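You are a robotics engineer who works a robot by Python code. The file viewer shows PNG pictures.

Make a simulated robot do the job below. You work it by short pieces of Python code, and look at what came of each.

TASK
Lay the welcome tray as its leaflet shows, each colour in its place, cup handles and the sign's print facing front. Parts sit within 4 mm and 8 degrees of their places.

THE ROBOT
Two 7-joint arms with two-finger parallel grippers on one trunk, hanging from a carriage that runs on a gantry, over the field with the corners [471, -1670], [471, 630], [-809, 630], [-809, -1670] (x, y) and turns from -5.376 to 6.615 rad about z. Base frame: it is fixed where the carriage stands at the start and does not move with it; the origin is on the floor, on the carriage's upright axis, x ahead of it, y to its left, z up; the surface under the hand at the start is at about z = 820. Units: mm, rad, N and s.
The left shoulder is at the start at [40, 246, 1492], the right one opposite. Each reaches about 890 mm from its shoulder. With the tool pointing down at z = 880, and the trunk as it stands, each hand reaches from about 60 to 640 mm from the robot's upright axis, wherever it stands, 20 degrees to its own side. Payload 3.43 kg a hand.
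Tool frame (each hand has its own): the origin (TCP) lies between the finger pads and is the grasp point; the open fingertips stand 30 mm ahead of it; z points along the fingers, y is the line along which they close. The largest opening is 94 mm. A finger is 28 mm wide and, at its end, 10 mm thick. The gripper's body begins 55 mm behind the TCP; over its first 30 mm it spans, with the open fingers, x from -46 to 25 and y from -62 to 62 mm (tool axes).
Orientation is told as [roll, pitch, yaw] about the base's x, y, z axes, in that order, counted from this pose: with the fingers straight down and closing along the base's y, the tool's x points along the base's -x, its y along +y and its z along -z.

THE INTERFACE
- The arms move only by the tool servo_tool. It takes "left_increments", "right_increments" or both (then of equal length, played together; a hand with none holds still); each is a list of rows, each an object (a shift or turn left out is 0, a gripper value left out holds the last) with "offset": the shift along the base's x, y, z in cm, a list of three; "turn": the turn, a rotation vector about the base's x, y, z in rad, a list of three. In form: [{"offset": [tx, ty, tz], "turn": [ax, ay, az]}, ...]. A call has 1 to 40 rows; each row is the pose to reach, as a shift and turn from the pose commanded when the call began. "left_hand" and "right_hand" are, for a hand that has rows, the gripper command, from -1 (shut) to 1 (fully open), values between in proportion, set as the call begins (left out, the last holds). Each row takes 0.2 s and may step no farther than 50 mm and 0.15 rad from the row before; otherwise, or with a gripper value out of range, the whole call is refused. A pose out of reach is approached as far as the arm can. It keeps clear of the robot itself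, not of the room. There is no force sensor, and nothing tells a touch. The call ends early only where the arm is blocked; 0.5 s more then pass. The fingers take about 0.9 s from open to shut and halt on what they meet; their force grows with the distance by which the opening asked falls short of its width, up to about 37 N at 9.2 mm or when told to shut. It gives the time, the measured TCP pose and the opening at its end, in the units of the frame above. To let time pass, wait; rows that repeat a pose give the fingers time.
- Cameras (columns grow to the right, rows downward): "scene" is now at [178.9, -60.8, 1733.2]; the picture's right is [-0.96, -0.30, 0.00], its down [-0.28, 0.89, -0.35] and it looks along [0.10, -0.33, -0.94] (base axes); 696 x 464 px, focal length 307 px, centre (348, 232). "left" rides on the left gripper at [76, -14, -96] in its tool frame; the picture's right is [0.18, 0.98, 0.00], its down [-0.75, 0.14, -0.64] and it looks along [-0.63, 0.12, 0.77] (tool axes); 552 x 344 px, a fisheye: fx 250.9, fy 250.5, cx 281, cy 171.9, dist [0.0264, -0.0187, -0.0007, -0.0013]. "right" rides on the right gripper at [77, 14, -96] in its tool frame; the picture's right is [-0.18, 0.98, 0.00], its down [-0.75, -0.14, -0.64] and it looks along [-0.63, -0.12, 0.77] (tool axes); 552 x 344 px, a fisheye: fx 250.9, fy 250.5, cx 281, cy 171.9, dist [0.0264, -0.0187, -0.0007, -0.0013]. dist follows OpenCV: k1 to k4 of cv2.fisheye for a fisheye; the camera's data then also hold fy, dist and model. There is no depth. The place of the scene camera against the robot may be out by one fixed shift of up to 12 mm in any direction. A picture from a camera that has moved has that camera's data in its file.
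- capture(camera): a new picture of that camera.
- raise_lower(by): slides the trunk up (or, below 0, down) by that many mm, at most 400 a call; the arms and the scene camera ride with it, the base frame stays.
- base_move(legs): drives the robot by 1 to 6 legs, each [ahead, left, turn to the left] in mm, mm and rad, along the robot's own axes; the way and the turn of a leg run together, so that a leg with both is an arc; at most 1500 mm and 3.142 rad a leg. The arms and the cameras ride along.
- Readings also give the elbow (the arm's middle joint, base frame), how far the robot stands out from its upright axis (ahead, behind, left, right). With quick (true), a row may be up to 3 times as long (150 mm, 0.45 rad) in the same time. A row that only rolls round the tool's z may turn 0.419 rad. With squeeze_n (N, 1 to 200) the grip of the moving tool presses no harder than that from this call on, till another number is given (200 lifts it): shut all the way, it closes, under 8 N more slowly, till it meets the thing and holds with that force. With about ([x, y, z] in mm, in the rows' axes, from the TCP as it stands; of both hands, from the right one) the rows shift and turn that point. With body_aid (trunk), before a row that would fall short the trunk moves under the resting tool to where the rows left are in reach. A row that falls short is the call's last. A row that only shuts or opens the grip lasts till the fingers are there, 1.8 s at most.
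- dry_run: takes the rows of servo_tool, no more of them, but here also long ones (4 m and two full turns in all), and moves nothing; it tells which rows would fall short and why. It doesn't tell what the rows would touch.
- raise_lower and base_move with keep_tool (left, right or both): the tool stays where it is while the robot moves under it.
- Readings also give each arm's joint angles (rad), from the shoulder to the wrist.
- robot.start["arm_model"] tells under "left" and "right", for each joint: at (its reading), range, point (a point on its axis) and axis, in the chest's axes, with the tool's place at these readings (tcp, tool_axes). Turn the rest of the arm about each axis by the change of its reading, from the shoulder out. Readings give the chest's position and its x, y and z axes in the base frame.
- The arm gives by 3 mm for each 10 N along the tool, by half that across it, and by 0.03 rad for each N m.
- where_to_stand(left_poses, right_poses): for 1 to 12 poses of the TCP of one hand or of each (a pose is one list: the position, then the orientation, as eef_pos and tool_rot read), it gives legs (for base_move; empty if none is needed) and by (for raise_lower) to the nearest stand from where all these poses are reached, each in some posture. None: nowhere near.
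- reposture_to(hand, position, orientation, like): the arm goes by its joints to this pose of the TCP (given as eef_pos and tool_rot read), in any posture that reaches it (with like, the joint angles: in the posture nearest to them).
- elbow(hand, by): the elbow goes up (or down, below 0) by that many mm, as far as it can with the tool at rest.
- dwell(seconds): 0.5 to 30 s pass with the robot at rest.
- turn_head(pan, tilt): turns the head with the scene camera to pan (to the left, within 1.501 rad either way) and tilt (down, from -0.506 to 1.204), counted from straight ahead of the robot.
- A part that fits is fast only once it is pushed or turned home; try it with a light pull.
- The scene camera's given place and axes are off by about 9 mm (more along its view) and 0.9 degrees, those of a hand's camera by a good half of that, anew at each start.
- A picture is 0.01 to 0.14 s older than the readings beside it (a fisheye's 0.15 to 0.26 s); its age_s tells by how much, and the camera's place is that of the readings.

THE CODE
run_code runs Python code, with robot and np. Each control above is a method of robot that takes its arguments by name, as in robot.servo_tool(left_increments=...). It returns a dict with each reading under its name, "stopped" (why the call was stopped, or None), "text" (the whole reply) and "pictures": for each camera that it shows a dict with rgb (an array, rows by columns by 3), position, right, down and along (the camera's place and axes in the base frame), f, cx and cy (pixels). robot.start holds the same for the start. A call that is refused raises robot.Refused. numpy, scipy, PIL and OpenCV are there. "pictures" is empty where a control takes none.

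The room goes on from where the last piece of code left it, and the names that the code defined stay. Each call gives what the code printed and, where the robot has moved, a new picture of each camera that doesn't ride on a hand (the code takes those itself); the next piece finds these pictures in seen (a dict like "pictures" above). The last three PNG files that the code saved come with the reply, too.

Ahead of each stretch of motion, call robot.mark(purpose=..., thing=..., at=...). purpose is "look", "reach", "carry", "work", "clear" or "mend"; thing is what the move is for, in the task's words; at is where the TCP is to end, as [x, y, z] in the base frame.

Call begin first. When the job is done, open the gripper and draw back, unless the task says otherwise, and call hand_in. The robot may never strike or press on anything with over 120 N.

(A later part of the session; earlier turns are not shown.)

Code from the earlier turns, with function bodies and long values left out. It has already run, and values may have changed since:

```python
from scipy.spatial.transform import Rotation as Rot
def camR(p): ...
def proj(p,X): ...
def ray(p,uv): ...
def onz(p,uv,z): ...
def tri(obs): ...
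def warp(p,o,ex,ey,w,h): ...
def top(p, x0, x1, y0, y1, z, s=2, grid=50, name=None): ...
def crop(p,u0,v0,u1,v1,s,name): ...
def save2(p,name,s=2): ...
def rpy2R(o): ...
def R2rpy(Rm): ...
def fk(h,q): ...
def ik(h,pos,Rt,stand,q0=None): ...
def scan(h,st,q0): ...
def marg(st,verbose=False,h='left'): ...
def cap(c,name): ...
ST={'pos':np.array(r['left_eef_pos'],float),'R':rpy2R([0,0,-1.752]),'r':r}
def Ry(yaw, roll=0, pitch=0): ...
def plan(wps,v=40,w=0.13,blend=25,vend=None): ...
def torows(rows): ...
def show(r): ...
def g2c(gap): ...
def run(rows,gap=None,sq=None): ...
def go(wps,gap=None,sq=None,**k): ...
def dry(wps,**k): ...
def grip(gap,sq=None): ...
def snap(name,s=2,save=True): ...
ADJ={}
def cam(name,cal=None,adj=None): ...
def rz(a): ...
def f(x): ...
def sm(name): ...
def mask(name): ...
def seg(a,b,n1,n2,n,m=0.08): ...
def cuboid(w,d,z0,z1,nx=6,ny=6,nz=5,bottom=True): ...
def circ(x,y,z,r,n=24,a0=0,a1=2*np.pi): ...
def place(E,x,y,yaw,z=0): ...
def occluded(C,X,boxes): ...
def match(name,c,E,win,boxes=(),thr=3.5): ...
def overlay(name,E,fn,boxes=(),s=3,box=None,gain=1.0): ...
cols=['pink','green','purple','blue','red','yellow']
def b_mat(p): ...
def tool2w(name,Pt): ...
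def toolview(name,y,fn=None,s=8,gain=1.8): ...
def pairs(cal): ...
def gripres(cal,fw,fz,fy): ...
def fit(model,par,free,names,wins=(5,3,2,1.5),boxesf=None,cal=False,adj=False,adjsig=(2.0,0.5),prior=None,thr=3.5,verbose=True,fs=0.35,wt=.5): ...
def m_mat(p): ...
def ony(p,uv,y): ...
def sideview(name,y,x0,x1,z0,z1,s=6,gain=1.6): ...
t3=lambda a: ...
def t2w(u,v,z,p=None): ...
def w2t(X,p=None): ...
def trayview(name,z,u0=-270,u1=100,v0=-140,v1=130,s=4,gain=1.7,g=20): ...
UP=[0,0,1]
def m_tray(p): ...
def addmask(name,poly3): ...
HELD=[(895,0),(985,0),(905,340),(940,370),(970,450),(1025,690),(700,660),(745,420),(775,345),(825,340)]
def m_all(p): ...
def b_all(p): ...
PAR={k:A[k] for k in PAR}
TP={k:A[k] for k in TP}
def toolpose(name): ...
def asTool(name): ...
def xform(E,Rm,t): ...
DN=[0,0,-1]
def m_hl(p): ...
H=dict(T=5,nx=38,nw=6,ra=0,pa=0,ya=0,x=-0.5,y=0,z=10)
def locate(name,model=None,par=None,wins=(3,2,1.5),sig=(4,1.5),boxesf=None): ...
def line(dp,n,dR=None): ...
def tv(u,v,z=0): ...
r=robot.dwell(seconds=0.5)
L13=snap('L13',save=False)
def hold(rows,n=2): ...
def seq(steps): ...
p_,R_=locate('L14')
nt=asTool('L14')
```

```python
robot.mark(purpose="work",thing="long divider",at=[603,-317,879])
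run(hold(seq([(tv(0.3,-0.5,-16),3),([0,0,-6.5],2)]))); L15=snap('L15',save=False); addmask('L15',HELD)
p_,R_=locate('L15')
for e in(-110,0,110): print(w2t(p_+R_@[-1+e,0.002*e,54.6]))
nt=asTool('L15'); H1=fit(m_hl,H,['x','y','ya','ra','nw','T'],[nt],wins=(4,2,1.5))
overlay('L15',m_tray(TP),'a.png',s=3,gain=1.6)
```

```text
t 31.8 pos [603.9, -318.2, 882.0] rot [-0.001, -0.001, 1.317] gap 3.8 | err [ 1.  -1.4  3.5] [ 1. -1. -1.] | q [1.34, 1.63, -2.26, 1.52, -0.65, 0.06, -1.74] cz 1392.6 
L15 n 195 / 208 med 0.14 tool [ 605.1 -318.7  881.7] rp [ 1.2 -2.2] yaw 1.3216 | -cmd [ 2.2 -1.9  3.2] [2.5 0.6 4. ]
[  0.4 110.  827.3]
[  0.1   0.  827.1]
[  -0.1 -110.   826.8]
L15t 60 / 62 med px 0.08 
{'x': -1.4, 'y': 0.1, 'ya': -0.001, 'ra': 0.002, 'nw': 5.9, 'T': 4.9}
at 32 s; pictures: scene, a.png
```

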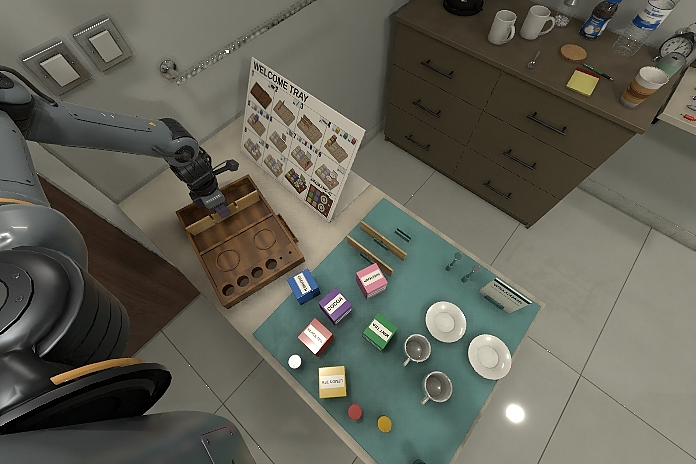

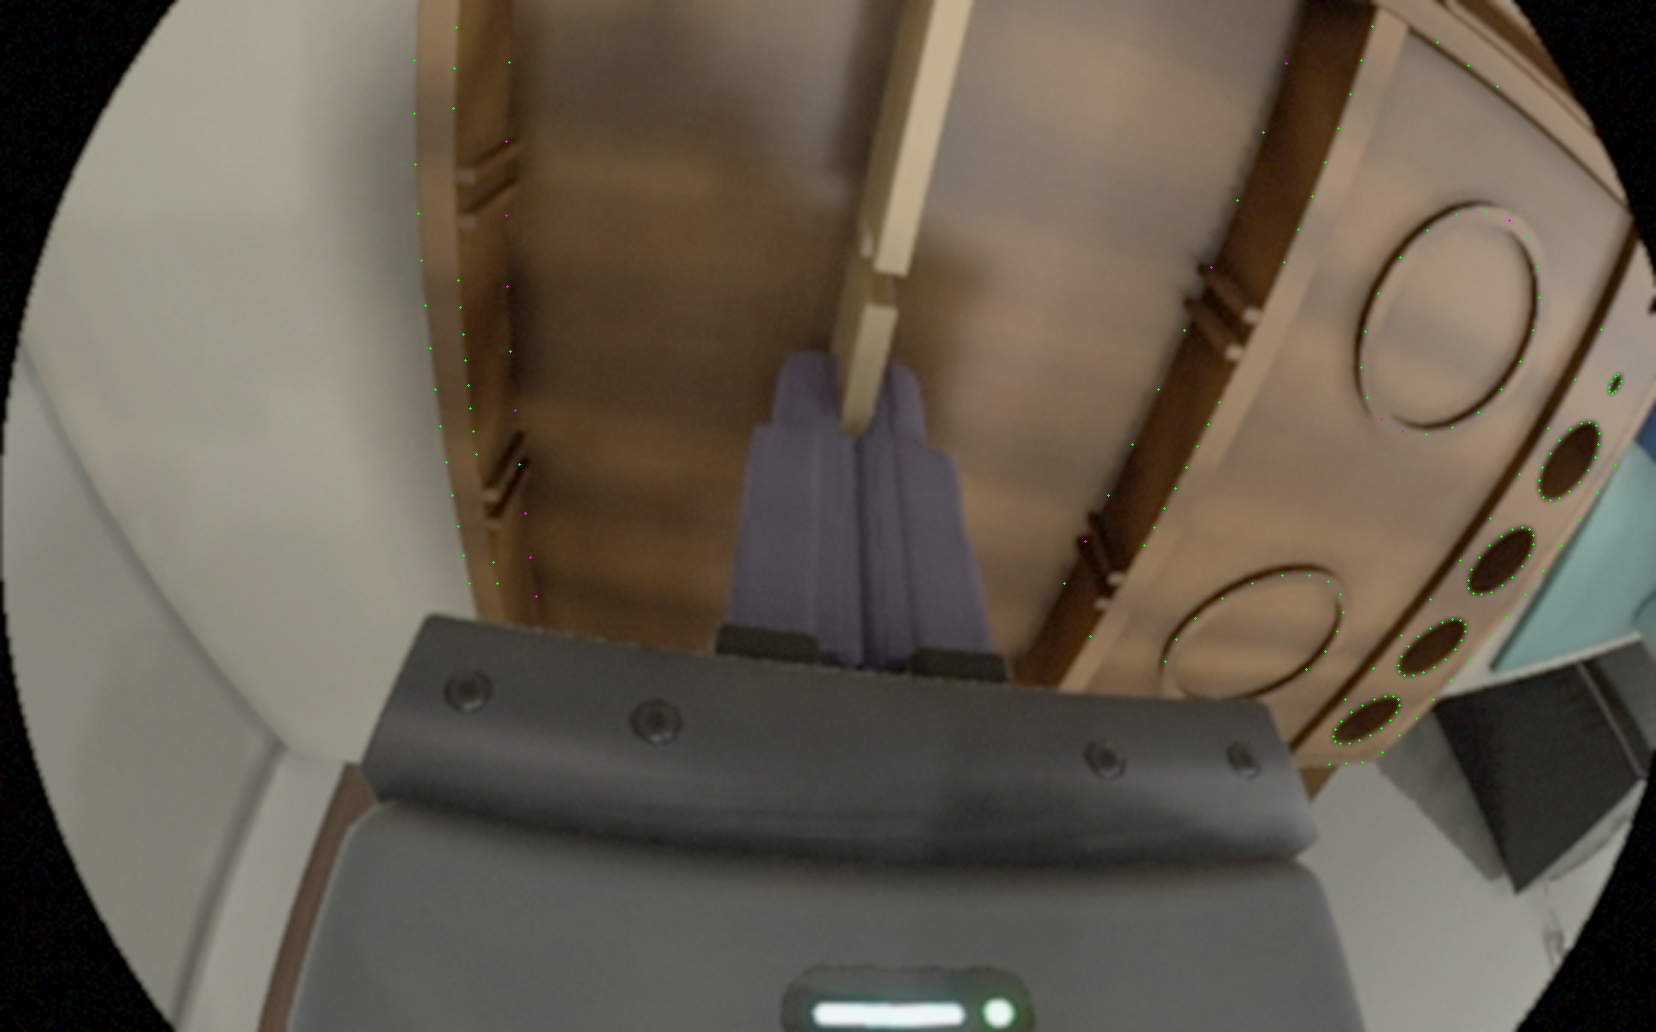

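```python
run(hold(seq([([0,0,-3],1)]),2)); L16=snap('L16',save=False); addmask('L16',HELD); p_,R_=locate('L16')
run(hold(seq([([0,0,8.5],2)]),2)); L17=snap('L17',save=False); addmask('L17',HELD); p_,R_=locate('L17')
nt=asTool('L17'); H1=fit(m_hl,H,['x','y','ya','ra','nw','T'],[nt],wins=(4,2,1.5))
```

```text
t 32.5 pos [604.2, -318.3, 882.0] rot [0.007, 0.0, 1.317] gap 3.8 | err [ 1.3 -1.5  6.5] [ 2.  7. -1.] | q [1.34, 1.63, -2.26, 1.51, -0.65, 0.07, -1.74] cz 1393.4 
L16 n 198 / 210 med 0.12 tool [ 605.4 -318.8  881.7] rp [ 5.9 -1.7] yaw 1.3212 | -cmd [ 2.5 -2.   6.2] [3.2 5.3 3.6]
t 33.4 pos [604.8, -318.4, 884.2] rot [0.0, 0.001, 1.315] gap 3.8 | err [ 1.9 -1.6  0.2] [-1.  0. -3.] | q [1.34, 1.64, -2.25, 1.52, -0.66, 0.06, -1.74] cz 1392.2 
L17 n 200 / 211 med 0.14 tool [ 605.3 -318.4  883.3] rp [-0.5 -0.8] yaw 1.3205 | -cmd [ 2.4 -1.6 -0.7] [ 0.6 -0.6  2.8]
L17t 60 / 62 med px 0.07 
{'x': -1.4, 'y': 0.1, 'ya': -0.0, 'ra': 0.003, 'nw': 5.9, 'T': 4.9}
at 33 s; pictures: scene
```

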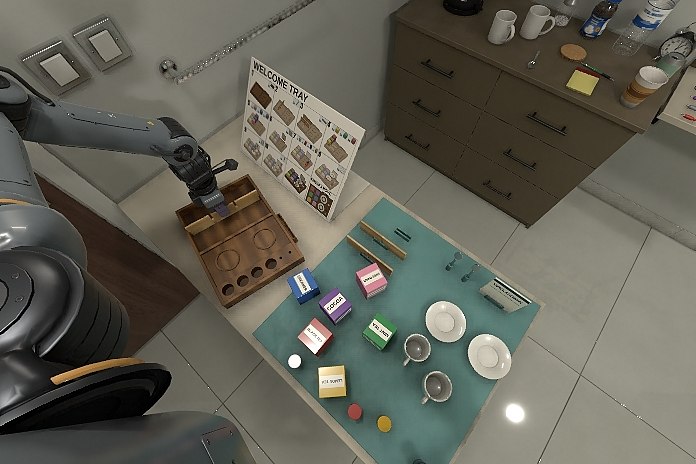

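```python
run(hold(seq([([0,0,-3.5],1)]),1))
robot.mark(purpose="clear",thing="long divider",at=[603,-317,930])
grip(30)
robot.mark(purpose="reach",thing="short divider",at=[221,-491,880])
p0=ST['pos'].copy()
wp=[(p0+[0,0,50],None,25),([520,-350,965],Ry(1.8)),([300,-460,965],Ry(2.85)),([221.5,-490.6,945],Ry(np.pi)),([221.5,-490.6,916],None,20)]
dry(wp)
run(hold(plan(wp),1)); L18=snap('L18',save=False)
PRESENT={'s1','s2'}|set(cols)
def m_mat2(p):
    E=[]; B=cuboid(p['bw'],p['bd'],p['z0'],p['bh'])
    for c in cols:
        if c in PRESENT: E.append(place(B,p[c+'_x'],p[c+'_y'],p[c+'_a']))
    for c in ['s1','s2']:
        if c in PRESENT: E.append(place(cuboid(p['LS'],p['T'],p['dz0'],p['dH'],24,4,4),p[c+'_x'],p[c+'_y'],p[c+'_a']))
    return np.vstack(E)
def b_mat2(p):
    return [(p[c+'_x'],p[c+'_y'],p[c+'_a'],p['bw'],p['bd'],p['z0'],p['bh']) for c in cols if c in PRESENT]+[(p[c+'_x'],p[c+'_y'],p[c+'_a'],p['LS'],p['T'],p['z0'],p['dH']) for c in ['s1','s2'] if c in PRESENT]
p_,R_=locate('L18',m_mat2,PAR,wins=(4,3,2,1.5),boxesf=b_mat2)
overlay('L18',m_mat2(PAR),'a.png',b_mat2(PAR),s=3,gain=1.3)
```

```text
t 33.9 pos [604.1, -317.8, 883.3] rot [0.002, -0.001, 1.315] gap 3.8 | err [ 1.2 -1.   2.8] [ 1.  2. -3.] | q [1.33, 1.64, -2.25, 1.51, -0.65, 0.06, -1.74] cz 1392.4 
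t 34.9 pos [603.5, -319.4, 880.6] rot [0.002, -0.001, 1.315] gap 29.9 | err [ 0.6 -2.6  0.1] [ 1.  2. -3.] | q [1.33, 1.63, -2.26, 1.51, -0.64, 0.06, -1.74] cz 1392.3 
20 every row is in reach
t 39.4 pos [222.2, -491.7, 916.0] rot [-0.001, -0.001, 3.141] gap 29.9 | err [ 0.7 -1.1  0. ] [ 1.  1. -1.] | q [1.29, 0.88, -1.84, 1.65, -1.09, -0.21, 0.92] cz 1390.4 
L18 n 273 / 296 med 0.34 tool [ 223.  -492.3  916.1] rp [-3.2  0.1] yaw 3.1396 | -cmd [ 1.5 -1.7  0.1] [ 3.2 -0.1 -2. ]
at 39 s; pictures: scene, a.png
```

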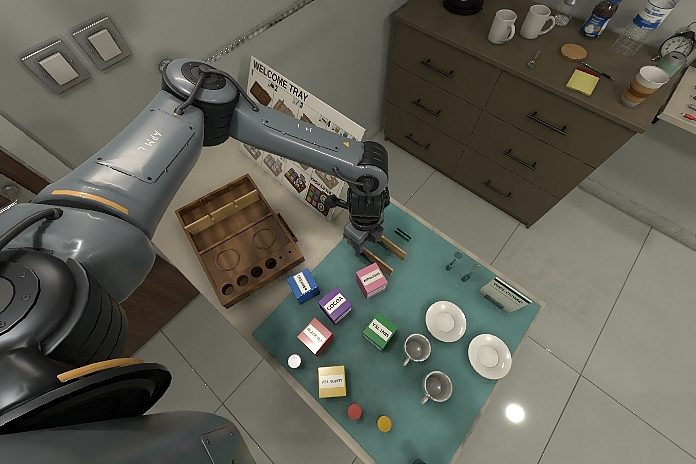

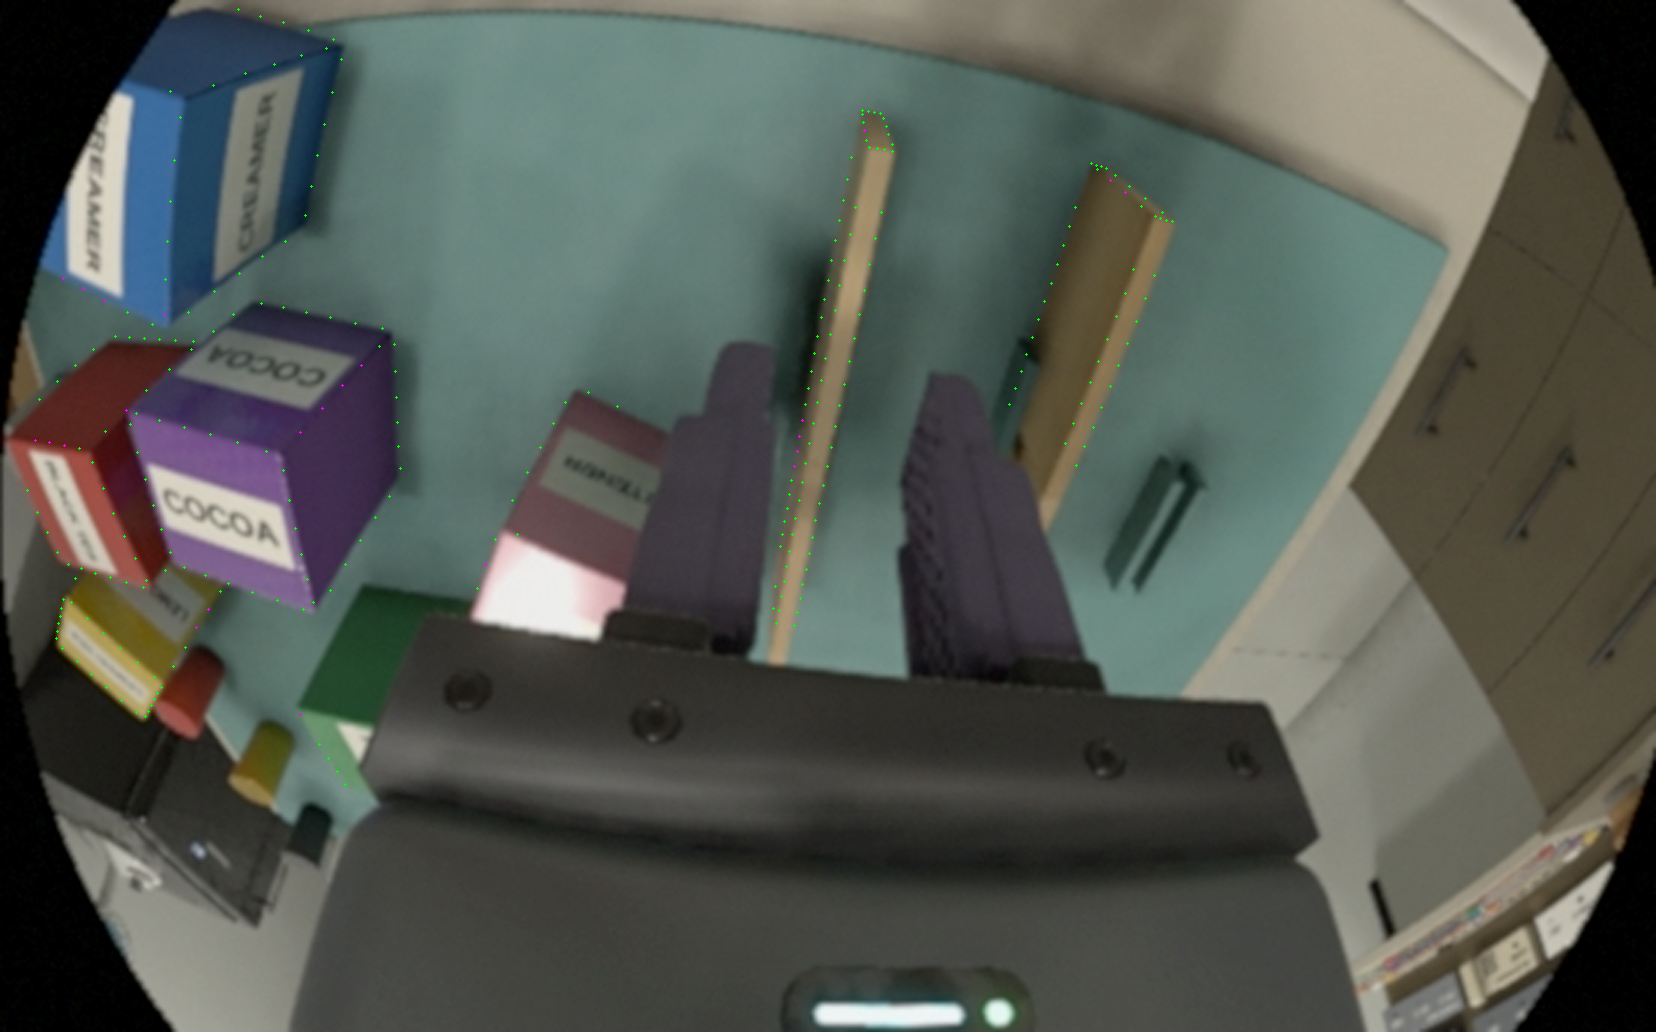

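```python
ST['pos']=ST['pos']+[1.3,-1.6,0]
PAR=fit(m_mat2,PAR,[k for k in PAR if not k.startswith(('long','LL','fw','fz','fy'))],['L2','L3','L4','L5','L6','L7','L18'],wins=(2,1.5),boxesf=b_mat2,adj=True,adjsig=(2.5,.7),wt=.4)
go([([221.5,PAR['s2_y'],880],Ry(np.pi+.002))],v=20)
grip(0); L19=snap('L19',save=False); addmask('L19',HELD)
def m_hs(p):
    T=p['T']/2; e=p['e']; E=[]
    for sg in(-1,1): E.append(seg([18,sg*T,0],[e,sg*T,0],DN,DN,14))
    E.append(seg([20,-T,45],[e,-T,45],DN,DN,12))
    E.append(seg([e,-T,0],[e,T,0],DN,DN,4,.3)); E.append(seg([e,-T,45],[e,T,45],DN,DN,3,.3))
    E.append(seg([e,-T,0],[e,-T,45],DN,DN,5,.2)); E.append(seg([e,T,0],[e,T,45],DN,DN,5,.2))
    return xform(np.vstack(E),Rot.from_euler('xyz',[p['ra'],p['pa'],p['ya']]).as_matrix(),[0,p['y'],p['z']])
HS=dict(T=4.9,e=52.5,ra=0,pa=0,ya=0,y=0,z=9.5)
nt=asTool('L19'); H2=fit(m_hs,HS,['e','y','ya','ra','T','pa'],[nt],wins=(4,2,1.5))
overlay(nt,m_hs(H2),'a.png',s=6,box=(220,0,370,170),gain=1.5)
```

```text
L2 325 / 363 med px 0.37 [-1.7  0.4  1.6  0.2 -0.5 -0.2]
L3 301 / 340 med px 0.25 [ 4.2  1.8  0.2 -0.3  0.9 -0. ]
L4 318 / 355 med px 0.28 [ 3.8  3.1 -3.  -0.6  0.3  0.2]
L5 231 / 250 med px 0.25 [ 1.1 -2.4  0.2  0.7 -0.7  0.4]
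L6 176 / 194 med px 0.19 [ 0.4 -1.9  0.8  0.5 -0.2  0.3]
L7 190 / 210 med px 0.20 [ 0.3 -0.3  2.2 -0.9  0.5 -0.3]
L18 276 / 296 med px 0.31 [ 0.3 -1.5  0.1  0.3 -0.3 -0.4]
{'z0': 826.0, 'bw': 58.9, 'bd': 58.2, 'bh': 890.8, 'T': 5.1, 'dH': 871.4, 'LS': 155.2, 's1_x': 195.9, 's1_y': -550.2, 's1_a': -0.001, 's2_x': 195.8, 's2_y': -490.6, 's2_a': 0.001, 'pink_x': 144.4, 'pink_y': -434.8, 'pink_a': -0.389, 'green_x': 49.5, 'green_y': -349.4, 'green_a': 0.039, 'purple_x': 169.7, 'purple_y': -326.0, 'purple_a': -0.134, 'blue_x': 265.2, 'blue_y': -311.6, 'blue_a': -0.342, 'red_x': 155.9, 'red_y': -242.1, 'red_a': -0.007, 'yellow_x': 62.9, 'yellow_y': -196.8, 'yellow_a': 0.793, 'dz0': 826.3}
t 40.6 pos [221.0, -490.2, 880.1] rot [-0.001, -0.001, 3.139] gap 29.9 | err [-0.5  0.4  0.1] [ 1.  1. -5.] | q [1.23, 0.83, -1.88, 1.57, -1.01, -0.22, 0.88] cz 1392.3 
t 41.3 pos [221.0, -490.1, 880.1] rot [-0.001, 0.001, 3.139] gap 3.8 | err [-0.5  0.5  0.1] [ 1. -1. -5.] | q [1.23, 0.83, -1.88, 1.57, -1.01, -0.22, 0.88] cz 1392.3 
L19t 54 / 57 med px 0.11 
{'e': 51.9, 'y': -0.1, 'ya': -0.0, 'ra': 0.004, 'T': 4.9, 'pa': 0.003}
at 41 s; pictures: scene, a.png
```

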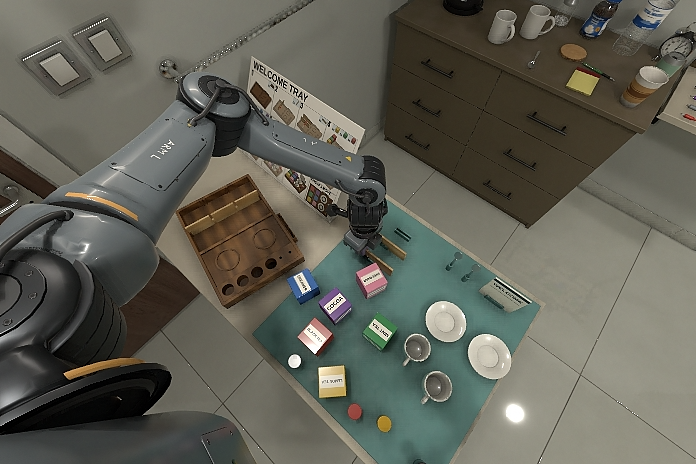

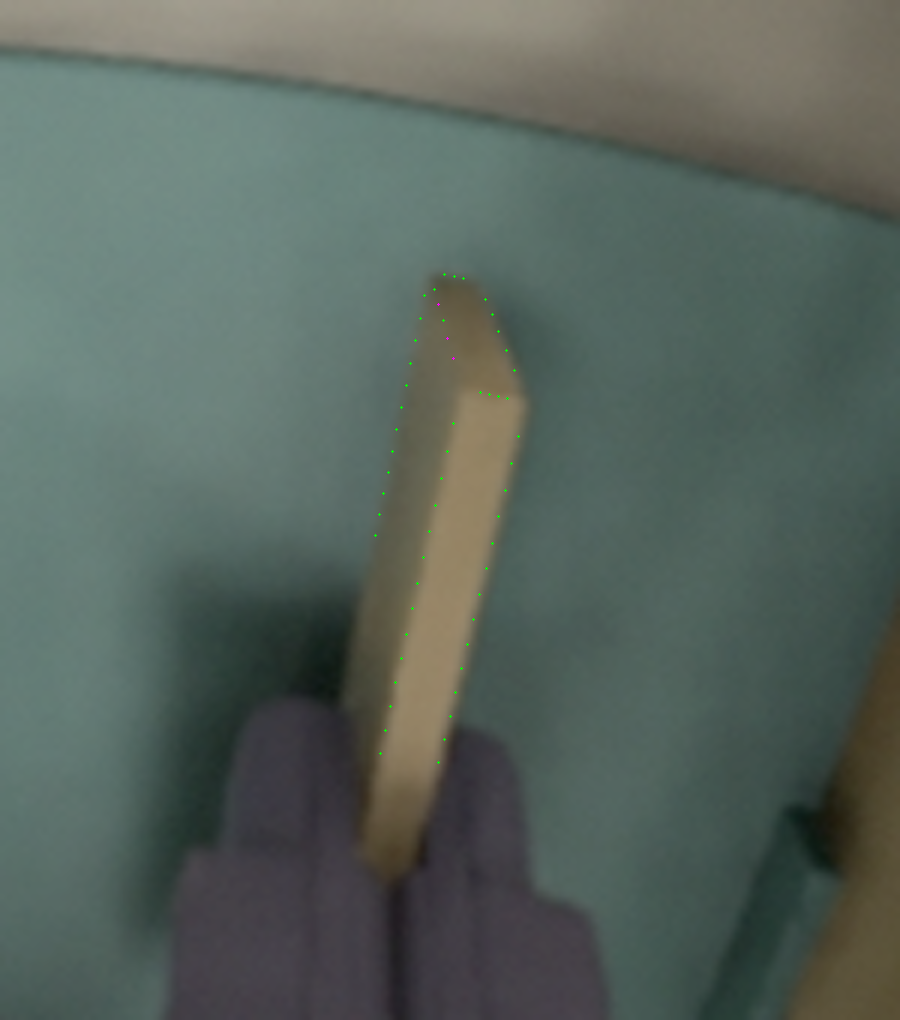

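```python
robot.mark(purpose="carry",thing="short divider",at=t2w(25.8,-37.3,882).round().tolist())
p0=ST['pos'].copy(); yS=np.pi+TP['ta']
wp=[(p0+[0,0,30],None,15),(p0+[15,0,85],None,35),([450,-400,968],Ry(3.0)),(t2w(22,-37.3,962),Ry(yS)),(t2w(25.8,-37.3,932),None,18)]
run(hold(plan(wp),1)); L20=snap('L20',save=False)
HELDS=[(860,120),(935,130),(935,370),(970,450),(1025,690),(700,660),(745,420),(775,345),(820,340)]
addmask('L20',HELDS)
TP.update(lu=0,lv=0.2,lz=872,la=0.0)
INTRAY={'long'}
def m_tray2(p):
    E=[m_tray(p)]; D=[]
    T=2.5
    for sg in(-1,1):
        for a,b in[(-110,-41),(-34,34),(41,110)]: D.append(seg([sg*T,a,p['lz']],[sg*T,b,p['lz']],UP,UP,8))
    for v in(-110.7,-40.5,-34.5,34.5,40.5,110.7): D.append(seg([-T,v,p['lz']],[T,v,p['lz']],UP,UP,2,.35))
    E.append(place(place(np.vstack(D),p['lu'],p['lv'],p['la']),p['tx'],p['ty'],p['ta']))
    return np.vstack(E)
CELL={'red':(40.7,-76),'green':(40.7,0.2),'yellow':(40.7,76.2),'purple':(-40.7,-76),'blue':(-40.7,0.2),'pink':(-40.7,76.2)}
def b_tray2(p):
    B=[(*t2w(0,0,0,p)[:2],p['ta'],5,221,827,872)]
    for k,v in(('sb',-37.3),('sf',37.7)):
        if k in INTRAY: B.append((*t2w(0,v,0,p)[:2],p['ta'],156,5,827,872))
    for k in CELL:
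        if k in INTRAY: B.append((*t2w(*CELL[k],0,p)[:2],p['ta'],60,60,827,892))
    return B
p_,R_=locate('L20',m_tray2,TP,boxesf=b_tray2)
TP=fit(m_tray2,TP,['lu','lv','lz','la'],['L20'],wins=(2,1.5),boxesf=b_tray2,prior={'lz':(872,.5)})
nt=asTool('L20'); H2=fit(m_hs,HS,['e','y','ya','ra','T','pa'],[nt],wins=(3,2,1.5))
def rep(p_,R_,H2):
    for e in(0,77.7,155.4): print(w2t(p_+R_@[H2['e']-e,0,54.5]))
rep(p_,R_,H2)
overlay('L20',m_tray2(TP),'a.png',b_tray2(TP),s=3,gain=1.5)
```

```text
t 45.3 pos [620.2, -359.1, 931.2] rot [0.0, -0.003, 2.889] gap 3.8 | err [-0.8  1.  -0.8] [ 1.  3. -4.] | q [1.2, 1.65, -1.91, 1.47, -0.87, 0.1, -0.22] cz 1388.7 
L20 n 152 / 160 med 0.18 tool [ 622.7 -359.4  931.7] rp [-3.7  1.4] yaw 2.8957 | -cmd [ 1.6  0.7 -0.3] [ 3.3 -2.2  3.1]
L20 153 / 161 med px 0.14 [ 2.5 -2.9  7.   2.3  0.9  1.8]
{'lu': 0.3, 'lv': 0.3, 'lz': 872.1, 'la': 0.001}
L20t 57 / 57 med px 0.10 
{'e': 51.8, 'y': -0.1, 'ya': 0.004, 'ra': 0.007, 'T': 4.9, 'pa': 0.013}
[ 79.  -35.8 877.3]
[  1.3 -36.1 877.2]
[-76.4 -36.3 877.1]
at 45 s; pictures: scene, a.png
```

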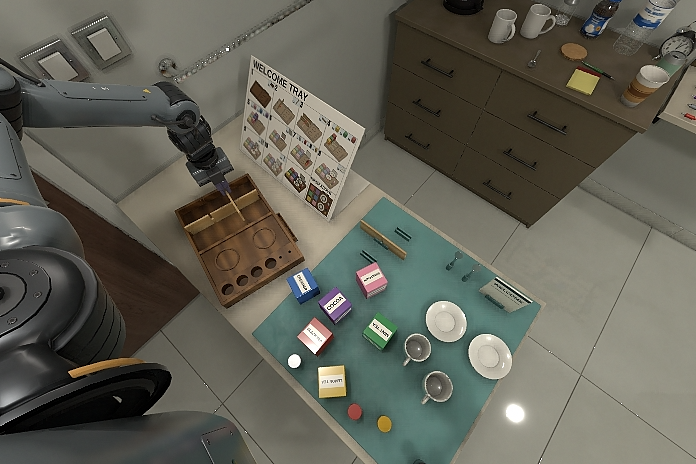

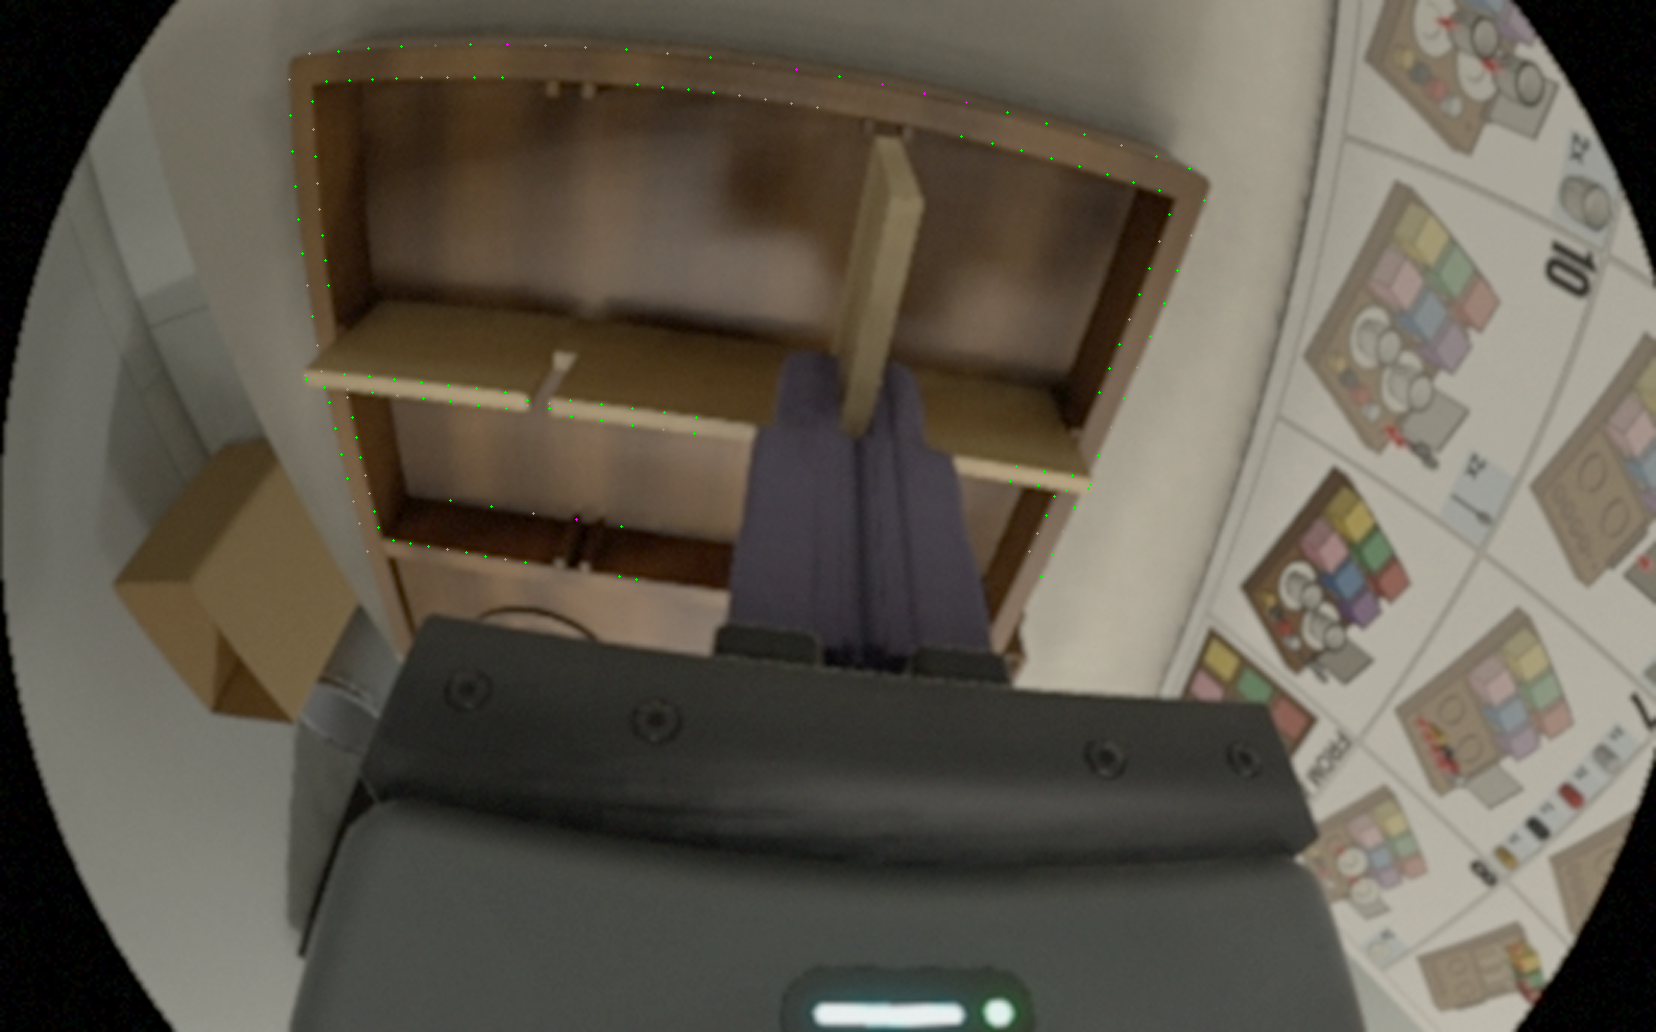

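```python
NI=[21]
def look(poly=None,model=None,par=None,boxesf=None,**k):
    n='L%d'%NI[0]; NI[0]+=1; snap(n,save=False)
    if poly is not None: addmask(n,poly)
    p_,R_=locate(n,model or m_tray2,par or TP,boxesf=boxesf or b_tray2,**k); return n,p_,R_
run(hold(seq([(tv(-1.1,-1.2,-4.2),2,[0,0,-.003])])))
n,p_,R_=look(HELDS); rep(p_,R_,H2)
```

```text
t 46.2 pos [618.5, -359.8, 927.9] rot [0.0, -0.003, 2.891] gap 3.8 | err [-1.2  1.2  0.1] [1. 3. 1.] | q [1.19, 1.64, -1.91, 1.46, -0.86, 0.1, -0.22] cz 1388.7 
L21 n 156 / 160 med 0.16 tool [ 622.1 -360.   928.1] rp [-3.2  1.8] yaw 2.8963 | -cmd [2.4 1.  0.3] [ 2.7 -2.5  6.7]
[ 78.6 -36.6 873.7]
[  0.9 -36.9 873.5]
[-76.8 -37.2 873.4]
at 46 s; pictures: scene
```

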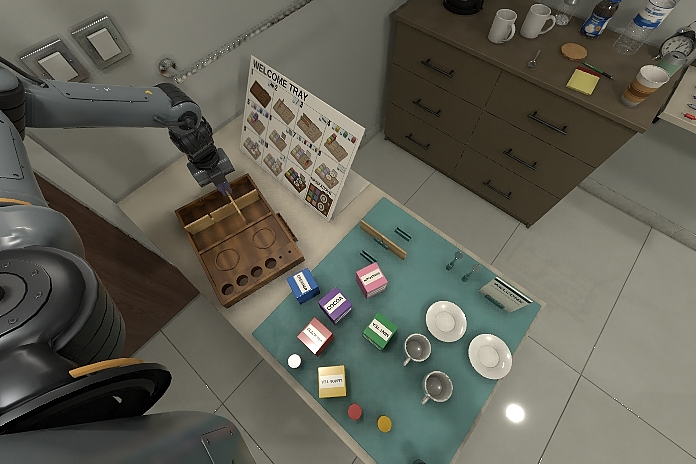

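```python
run(hold(seq([(tv(-0.5,-0.3,-1),1,[0,0,-.002]),([0,0,-4],2)])))
n,p_,R_=look(HELDS); H3=fit(m_hs,HS,['e','y','ya','ra','T','pa'],[asTool(n)],wins=(3,2,1.5)); rep(p_,R_,H2)
```

```text
t 47.3 pos [618.3, -360.4, 923.1] rot [0.0, -0.003, 2.891] gap 3.8 | err [-0.8  0.8  0.3] [1. 3. 3.] | q [1.18, 1.63, -1.92, 1.46, -0.84, 0.1, -0.21] cz 1388.7 
L22 n 77 / 161 med 0.16 tool [ 618.7 -359.4  922.8] rp [-3.3  0.8] yaw 2.8952 | -cmd [-0.4  1.8 -0. ] [ 3.  -1.6  7.6]
L22t 57 / 57 med px 0.10 
{'e': 51.9, 'y': -0.0, 'ya': 0.002, 'ra': 0.007, 'T': 4.9, 'pa': 0.008}
[ 75.1 -36.9 868.3]
[ -2.6 -37.1 868.2]
[-80.3 -37.3 868.2]
at 47 s; pictures: scene
```

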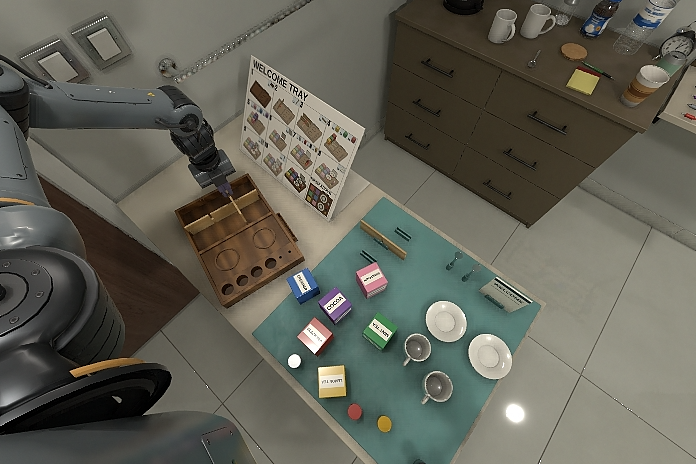

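```python
OFF={'p':np.array([2.,1,0]),'r':np.array([3,-2,5.])/1000}
def initadj(name,pos,Rt):
    ADJ[name]=np.zeros(6); c=cam(name); ct=cam('LT',None,np.zeros(6))
    want=camR(ct)@Rt.T; a=Rot.from_matrix((camR(c).T@want).T).as_rotvec()*1000
    ADJ[name]=np.r_[a,pos+Rt@ct['position']-c['position']]
def look(poly=None,model=None,par=None,boxesf=None,reuse=None,**k):
    if reuse: n=reuse
    else: n='L%d'%NI[0]; NI[0]+=1; snap(n,save=False)
    if poly is not None: addmask(n,poly)
    initadj(n,ST['pos']+OFF['p'],Rot.from_rotvec(OFF['r']).as_matrix()@ST['R'])
    k.setdefault('wins',(4,3,2,1.5)); k.setdefault('sig',(5,2.5))
    p_,R_=locate(n,model or m_tray2,par or TP,boxesf=boxesf or b_tray2,**k)
    OFF['p']=p_-ST['pos']; OFF['r']=Rot.from_matrix(R_@ST['R'].T).as_rotvec()
    return n,p_,R_
n,p_,R_=look(reuse='L22'); rep(p_,R_,H2)
c=w2t(p_+R_@[H2['e']-77.7,0,54.5])
if abs(c[0])<1.6:
    run(hold(seq([(tv(0.2-c[0],-37.3-c[1],-14.8),3,[0,0,-.002])])))
    n,p_,R_=look(HELDS); rep(p_,R_,H2)
```

```text
L22 n 152 / 154 med 0.14 tool [ 622.  -360.1  922.9] rp [-2.3  1.2] yaw 2.8970 | -cmd [2.9 1.1 0.1] [ 1.9 -1.7  9.4]
[ 78.5 -36.7 868.5]
[  0.8 -37.  868.4]
[-76.9 -37.4 868.3]
t 48.6 pos [617.2, -360.7, 908.4] rot [0.0, -0.003, 2.889] gap 3.8 | err [-1.2  0.6  0.4] [1. 3. 3.] | q [1.16, 1.6, -1.94, 1.43, -0.79, 0.11, -0.2] cz 1388.7 
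L23 n 144 / 149 med 0.15 tool [ 621.3 -360.3  908.3] rp [-2.7  0.3] yaw 2.8960 | -cmd [2.8 1.  0.3] [ 2.5 -0.9 10.4]
[ 77.9 -37.1 853.8]
[  0.2 -37.4 853.8]
[-77.5 -37.6 853.8]
at 49 s; pictures: scene
```

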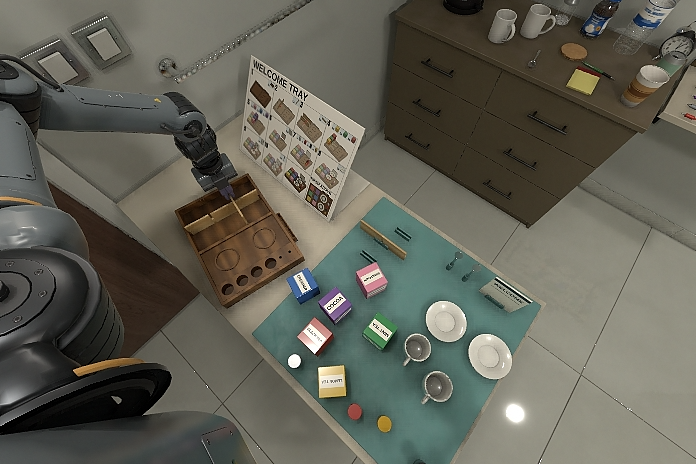

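```python
robot.mark(purpose="work",thing="short divider",at=t2w(25.8,-37.3,881).round().tolist())
run(hold(seq([([0,0,-7],3)]),1))
n,p_,R_=look(HELDS); H3=fit(m_hs,HS,['e','y','ya','ra','T','pa'],[asTool(n)],wins=(3,2,1.5)); rep(p_,R_,H2)
if OFF['p'][2]<1.3 and abs(H3['pa']-H2['pa'])<.015 and abs(H3['e']-H2['e'])<.5:
    run(hold(seq([([0,0,-15],3),([0,0,-6.5],2)]),1))
    n,p_,R_=look(HELDS); H3=fit(m_hs,HS,['e','y','ya','ra','T','pa'],[asTool(n)],wins=(3,2,1.5)); rep(p_,R_,H2)
overlay(n,None,'a.png',s=3,gain=1.5)
```

```text
t 49.5 pos [619.0, -360.1, 904.5] rot [-0.004, -0.01, 2.89] gap 3.8 | err [0.6 1.2 3.5] [6. 9. 4.] | q [1.15, 1.59, -1.95, 1.41, -0.78, 0.13, -0.2] cz 1388.8 
L24 n 140 / 145 med 0.20 tool [ 621.6 -360.5  904.7] rp [-2.3 -4.6] yaw 2.8960 | -cmd [3.2 0.8 3.7] [ 3.4  3.9 10.4]
L24t 57 / 57 med px 0.07 
{'e': 52.0, 'y': 0.1, 'ya': -0.004, 'ra': 0.008, 'T': 4.8, 'pa': 0.021}
[ 78.  -37.3 850. ]
[  0.3 -37.5 850.3]
[-77.4 -37.8 850.7]
at 50 s; pictures: scene, a.png
```

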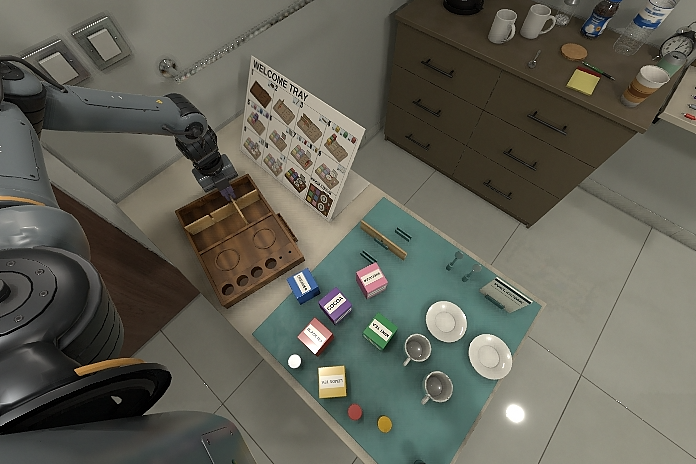

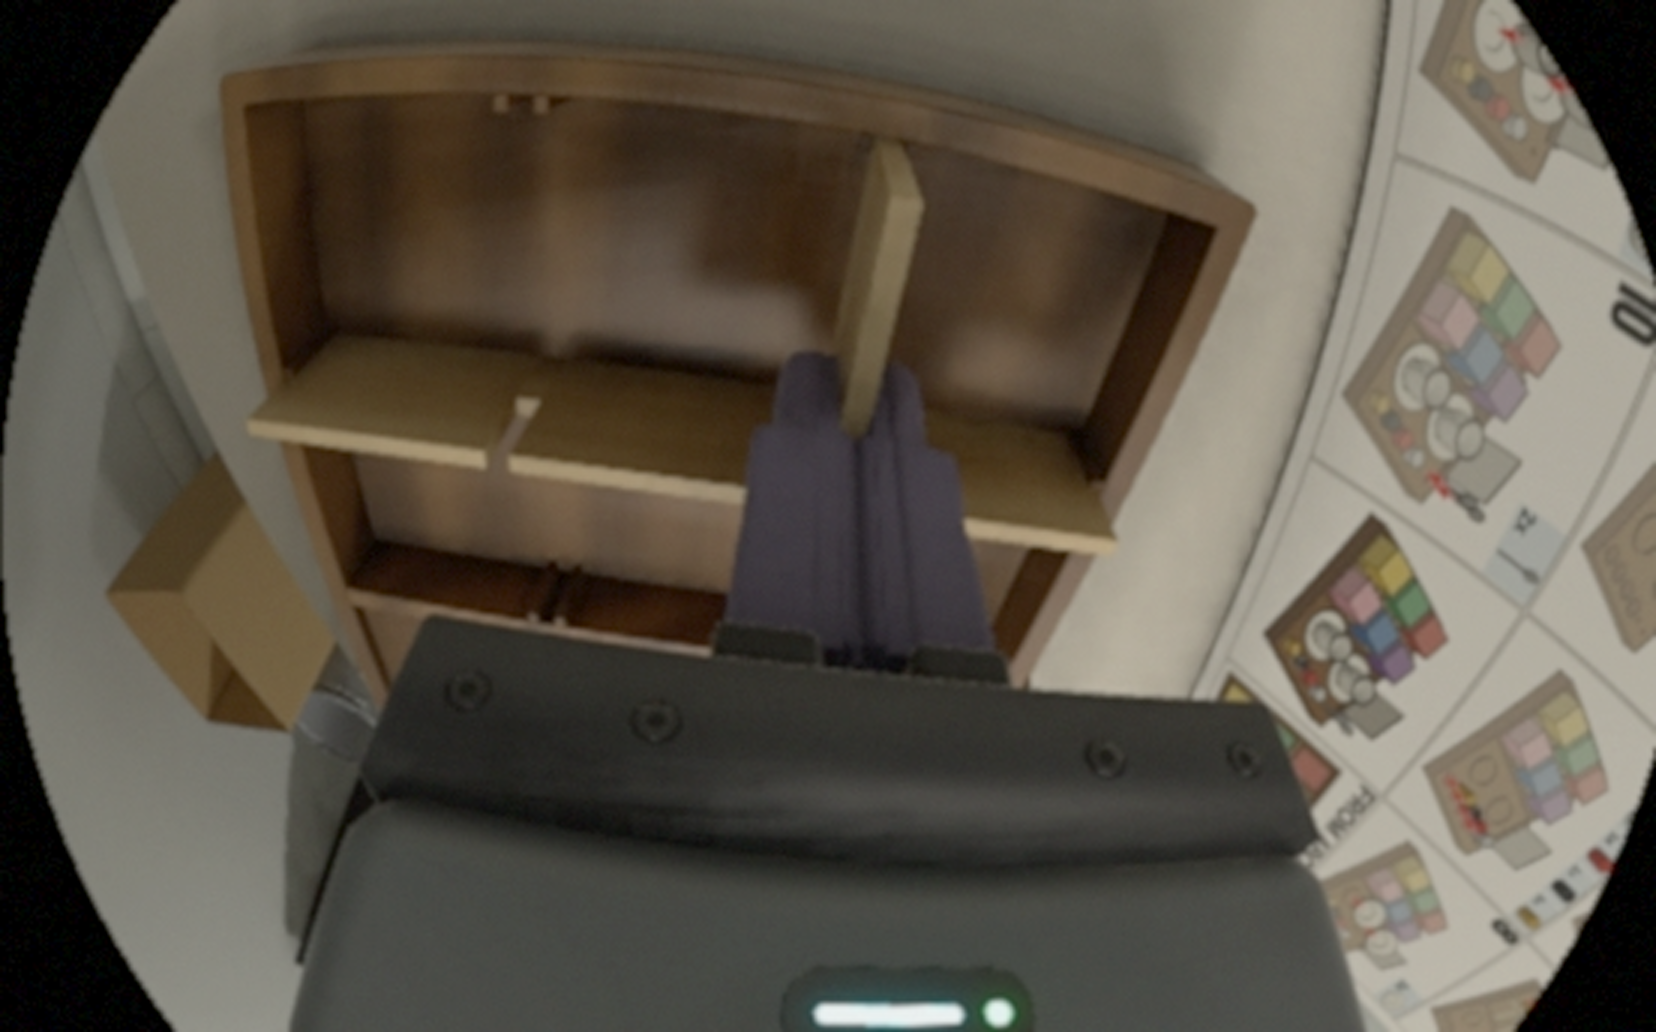

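```python
run(hold(seq([([0,0,1.8],1),(tv(-1.5,0,0),2)]),2))
n,p_,R_=look(HELDS); rep(p_,R_,H2)
TP2=fit(m_tray2,TP,['lu','lv','lz','la'],[n],wins=(2,1.5),boxesf=b_tray2,prior={'lz':(872,.2)})
```

```text
t 50.6 pos [618.1, -361.1, 903.7] rot [-0.002, 0.004, 2.888] gap 3.8 | err [ 1.1 -0.2  0.9] [ 1. -4.  2.] | q [1.14, 1.59, -1.95, 1.43, -0.77, 0.11, -0.19] cz 1388.7 
L25 n 71 / 148 med 0.13 tool [ 619.2 -358.8  905.8] rp [-6.   1.8] yaw 2.8952 | -cmd [2.2 2.1 3. ] [ 5.4 -3.3  9.6]
[ 75.6 -36.  851.4]
[ -2.1 -36.2 851.2]
[-79.8 -36.4 851.1]
L25 72 / 148 med px 0.10 [5.1 0.6 5.4 2.2 2.8 2.1]
{'lu': 0.3, 'lv': 0.9, 'lz': 872.0, 'la': 0.002}
at 51 s; pictures: scene
```

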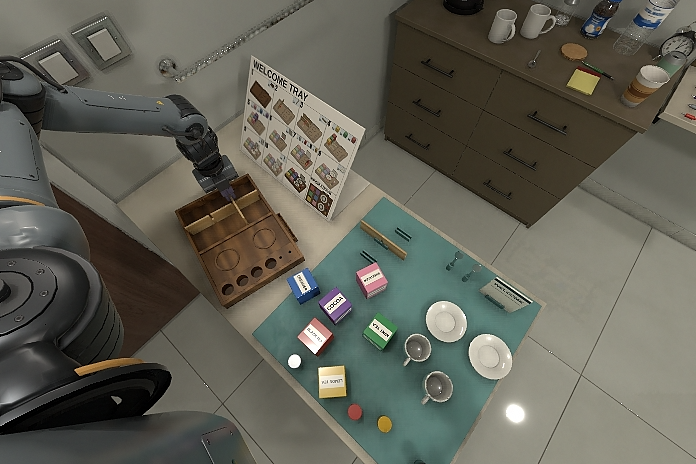

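```python
def quality(name,E,bx):
    c=cam(name); i,q,nn,vi=match(name,c,E,1.5,bx); d=np.abs(((proj(c,E[i,:3])-q)*nn).sum(1)); return np.exp(-.5*(d/.4)**2).sum()/max(len(vi),1)
def look(poly=None,model=None,par=None,boxesf=None,reuse=None,good=0.72):
    if reuse: n=reuse
    else: n='L%d'%NI[0]; NI[0]+=1; snap(n,save=False)
    if poly is not None: addmask(n,poly)
    model=model or m_tray2; par=par or TP; boxesf=boxesf or b_tray2; E=model(par); bx=boxesf(par); mm=lambda p:E; best=None
    for d in [(0,0,0),(2,0,0),(-2,0,0),(0,0,-2),(0,2,0),(0,-2,0),(0,0,2),(3,3,0),(-3,-3,0),(3,-3,0),(-3,3,0)]:
        initadj(n,ST['pos']+OFF['p']+d,Rot.from_rotvec(OFF['r']).as_matrix()@ST['R'])
        fit(mm,par,[],[n],wins=(4,3),adj=True,adjsig=(5,2.5),boxesf=boxesf,verbose=False,fs=1.5,wt=1.5)
        fit(mm,par,[],[n],wins=(2,1.5),adj=True,adjsig=(5,2.5),boxesf=boxesf,verbose=False)
        qv=quality(n,E,bx)
        if best is None or qv>best[0]: best=(qv,ADJ[n].copy())
        if qv>good: break
    ADJ[n]=best[1]; p_,R_=toolpose(n); o=R2rpy(R_)
    OFF['p']=p_-ST['pos']; OFF['r']=Rot.from_matrix(R_@ST['R'].T).as_rotvec()
    print(n,'q %.2f'%best[0],'tool',p_,'rp',o[:2]*1000,'yaw %.4f'%o[2],'| -cmd',OFF['p'],OFF['r']*1000)
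    return n,p_,R_
n,p_,R_=look(reuse='L25'); rep(p_,R_,H2)
TP2=fit(m_tray2,TP,['lu','lv','lz','la'],[n],wins=(2,1.5),boxesf=b_tray2,prior={'lz':(872,.2)})
```

```text
L25 q 0.64 tool [ 620.6 -360.   903.3] rp [-0.4  5.8] yaw 2.8953 | -cmd [3.6 0.9 0.5] [-1.1 -5.7  9.7]
[ 77.4 -37.1 849.1]
[ -0.3 -37.3 848.7]
[-78.  -37.6 848.2]
L25 141 / 145 med px 0.16 [-1.4 -1.8  5.6  3.4  2.2 -0.1]
{'lu': -0.7, 'lv': 0.2, 'lz': 872.0, 'la': -0.003}
at 51 s; pictures: none, as the robot has not moved
```

```python
run(hold(seq([(tv(0.6,0,-5),2)]),1))
n,p_,R_=look(HELDS,good=.62); rep(p_,R_,H2)
if OFF['p'][2]<1.5:
    run(hold(seq([([0,0,-12],2),([0,0,-6.5],2)]),1))
    n,p_,R_=look(HELDS,good=.62); H3=fit(m_hs,HS,['e','y','ya','ra','T','pa'],[asTool(n)],wins=(3,2,1.5)); rep(p_,R_,H2)
overlay(n,None,'a.png',s=2,gain=1.5)
```

```text
t 51.3 pos [617.5, -362.1, 898.6] rot [-0.002, 0.0, 2.891] gap 3.8 | err [-0.1 -1.1  0.8] [ 2. -1.  5.] | q [1.13, 1.58, -1.96, 1.41, -0.76, 0.12, -0.19] cz 1388.6 
L26 q 0.63 tool [ 620.9 -360.2  900.3] rp [-0.2  1.7] yaw 2.8957 | -cmd [3.3 0.9 2.5] [-0.2 -1.7 10.1]
[ 77.5 -37.2 845.9]
[ -0.2 -37.5 845.7]
[-77.9 -37.7 845.6]
at 51 s; pictures: scene, a.png
```

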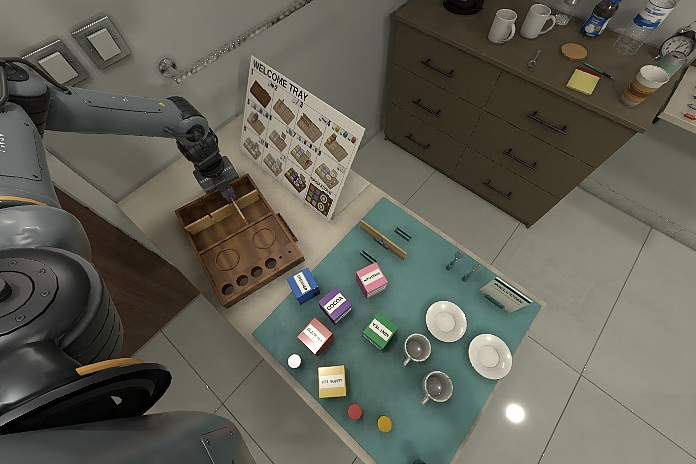

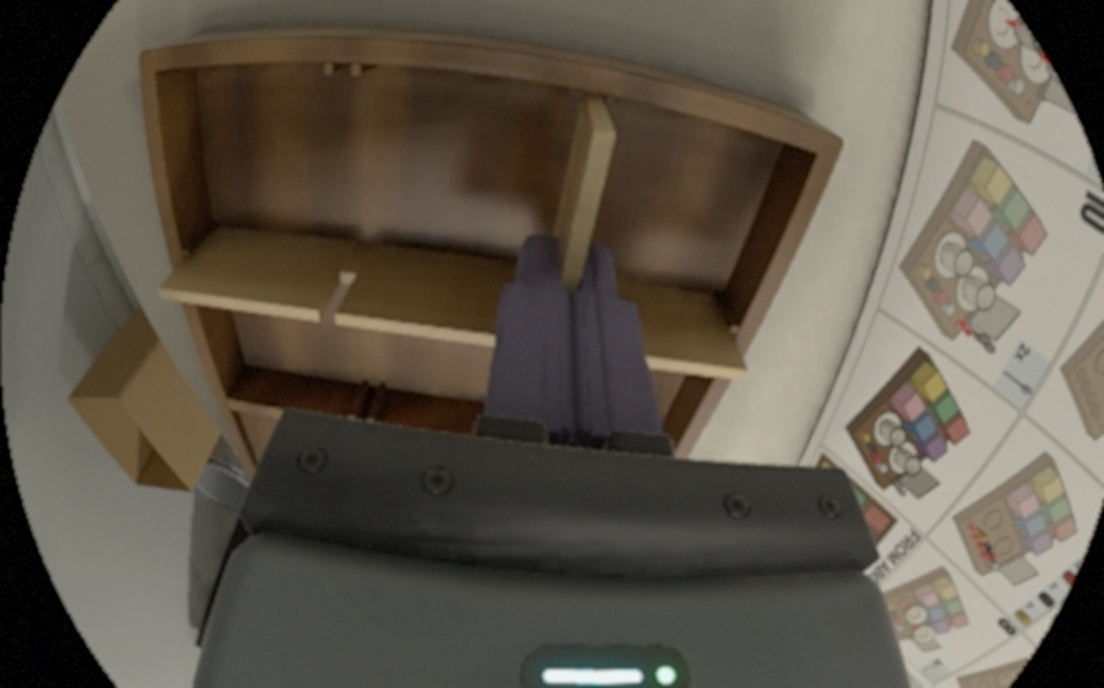

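```python
run(hold(seq([([0,0,-12],2),([0,0,-6.5],2)]),2))
n,p_,R_=look(HELDS,good=.62); H3=fit(m_hs,HS,['e','y','ya','ra','T','pa'],[asTool(n)],wins=(3,2,1.5)); rep(p_,R_,H2)
overlay(n,None,'a.png',s=2,gain=1.5)
```

```text
t 52.6 pos [617.2, -360.2, 881.5] rot [-0.002, -0.001, 2.891] gap 3.8 | err [-0.4  0.8  2.2] [2. 0. 5.] | q [1.1, 1.54, -1.98, 1.37, -0.7, 0.14, -0.17] cz 1389.2 
L27 q 0.83 tool [ 620.9 -360.6  881.7] rp [-4.4 -0.4] yaw 2.8942 | -cmd [3.3 0.4 2.4] [ 4.4 -0.7  8.6]
L27t 48 / 57 med px 0.08 
{'e': 53.4, 'y': 0.0, 'ya': -0.013, 'ra': 0.001, 'T': 4.8, 'pa': 0.097}
[ 77.5 -37.5 827.2]
[ -0.2 -37.7 827.2]
[-77.9 -37.8 827.2]
at 53 s; pictures: scene, a.png
```

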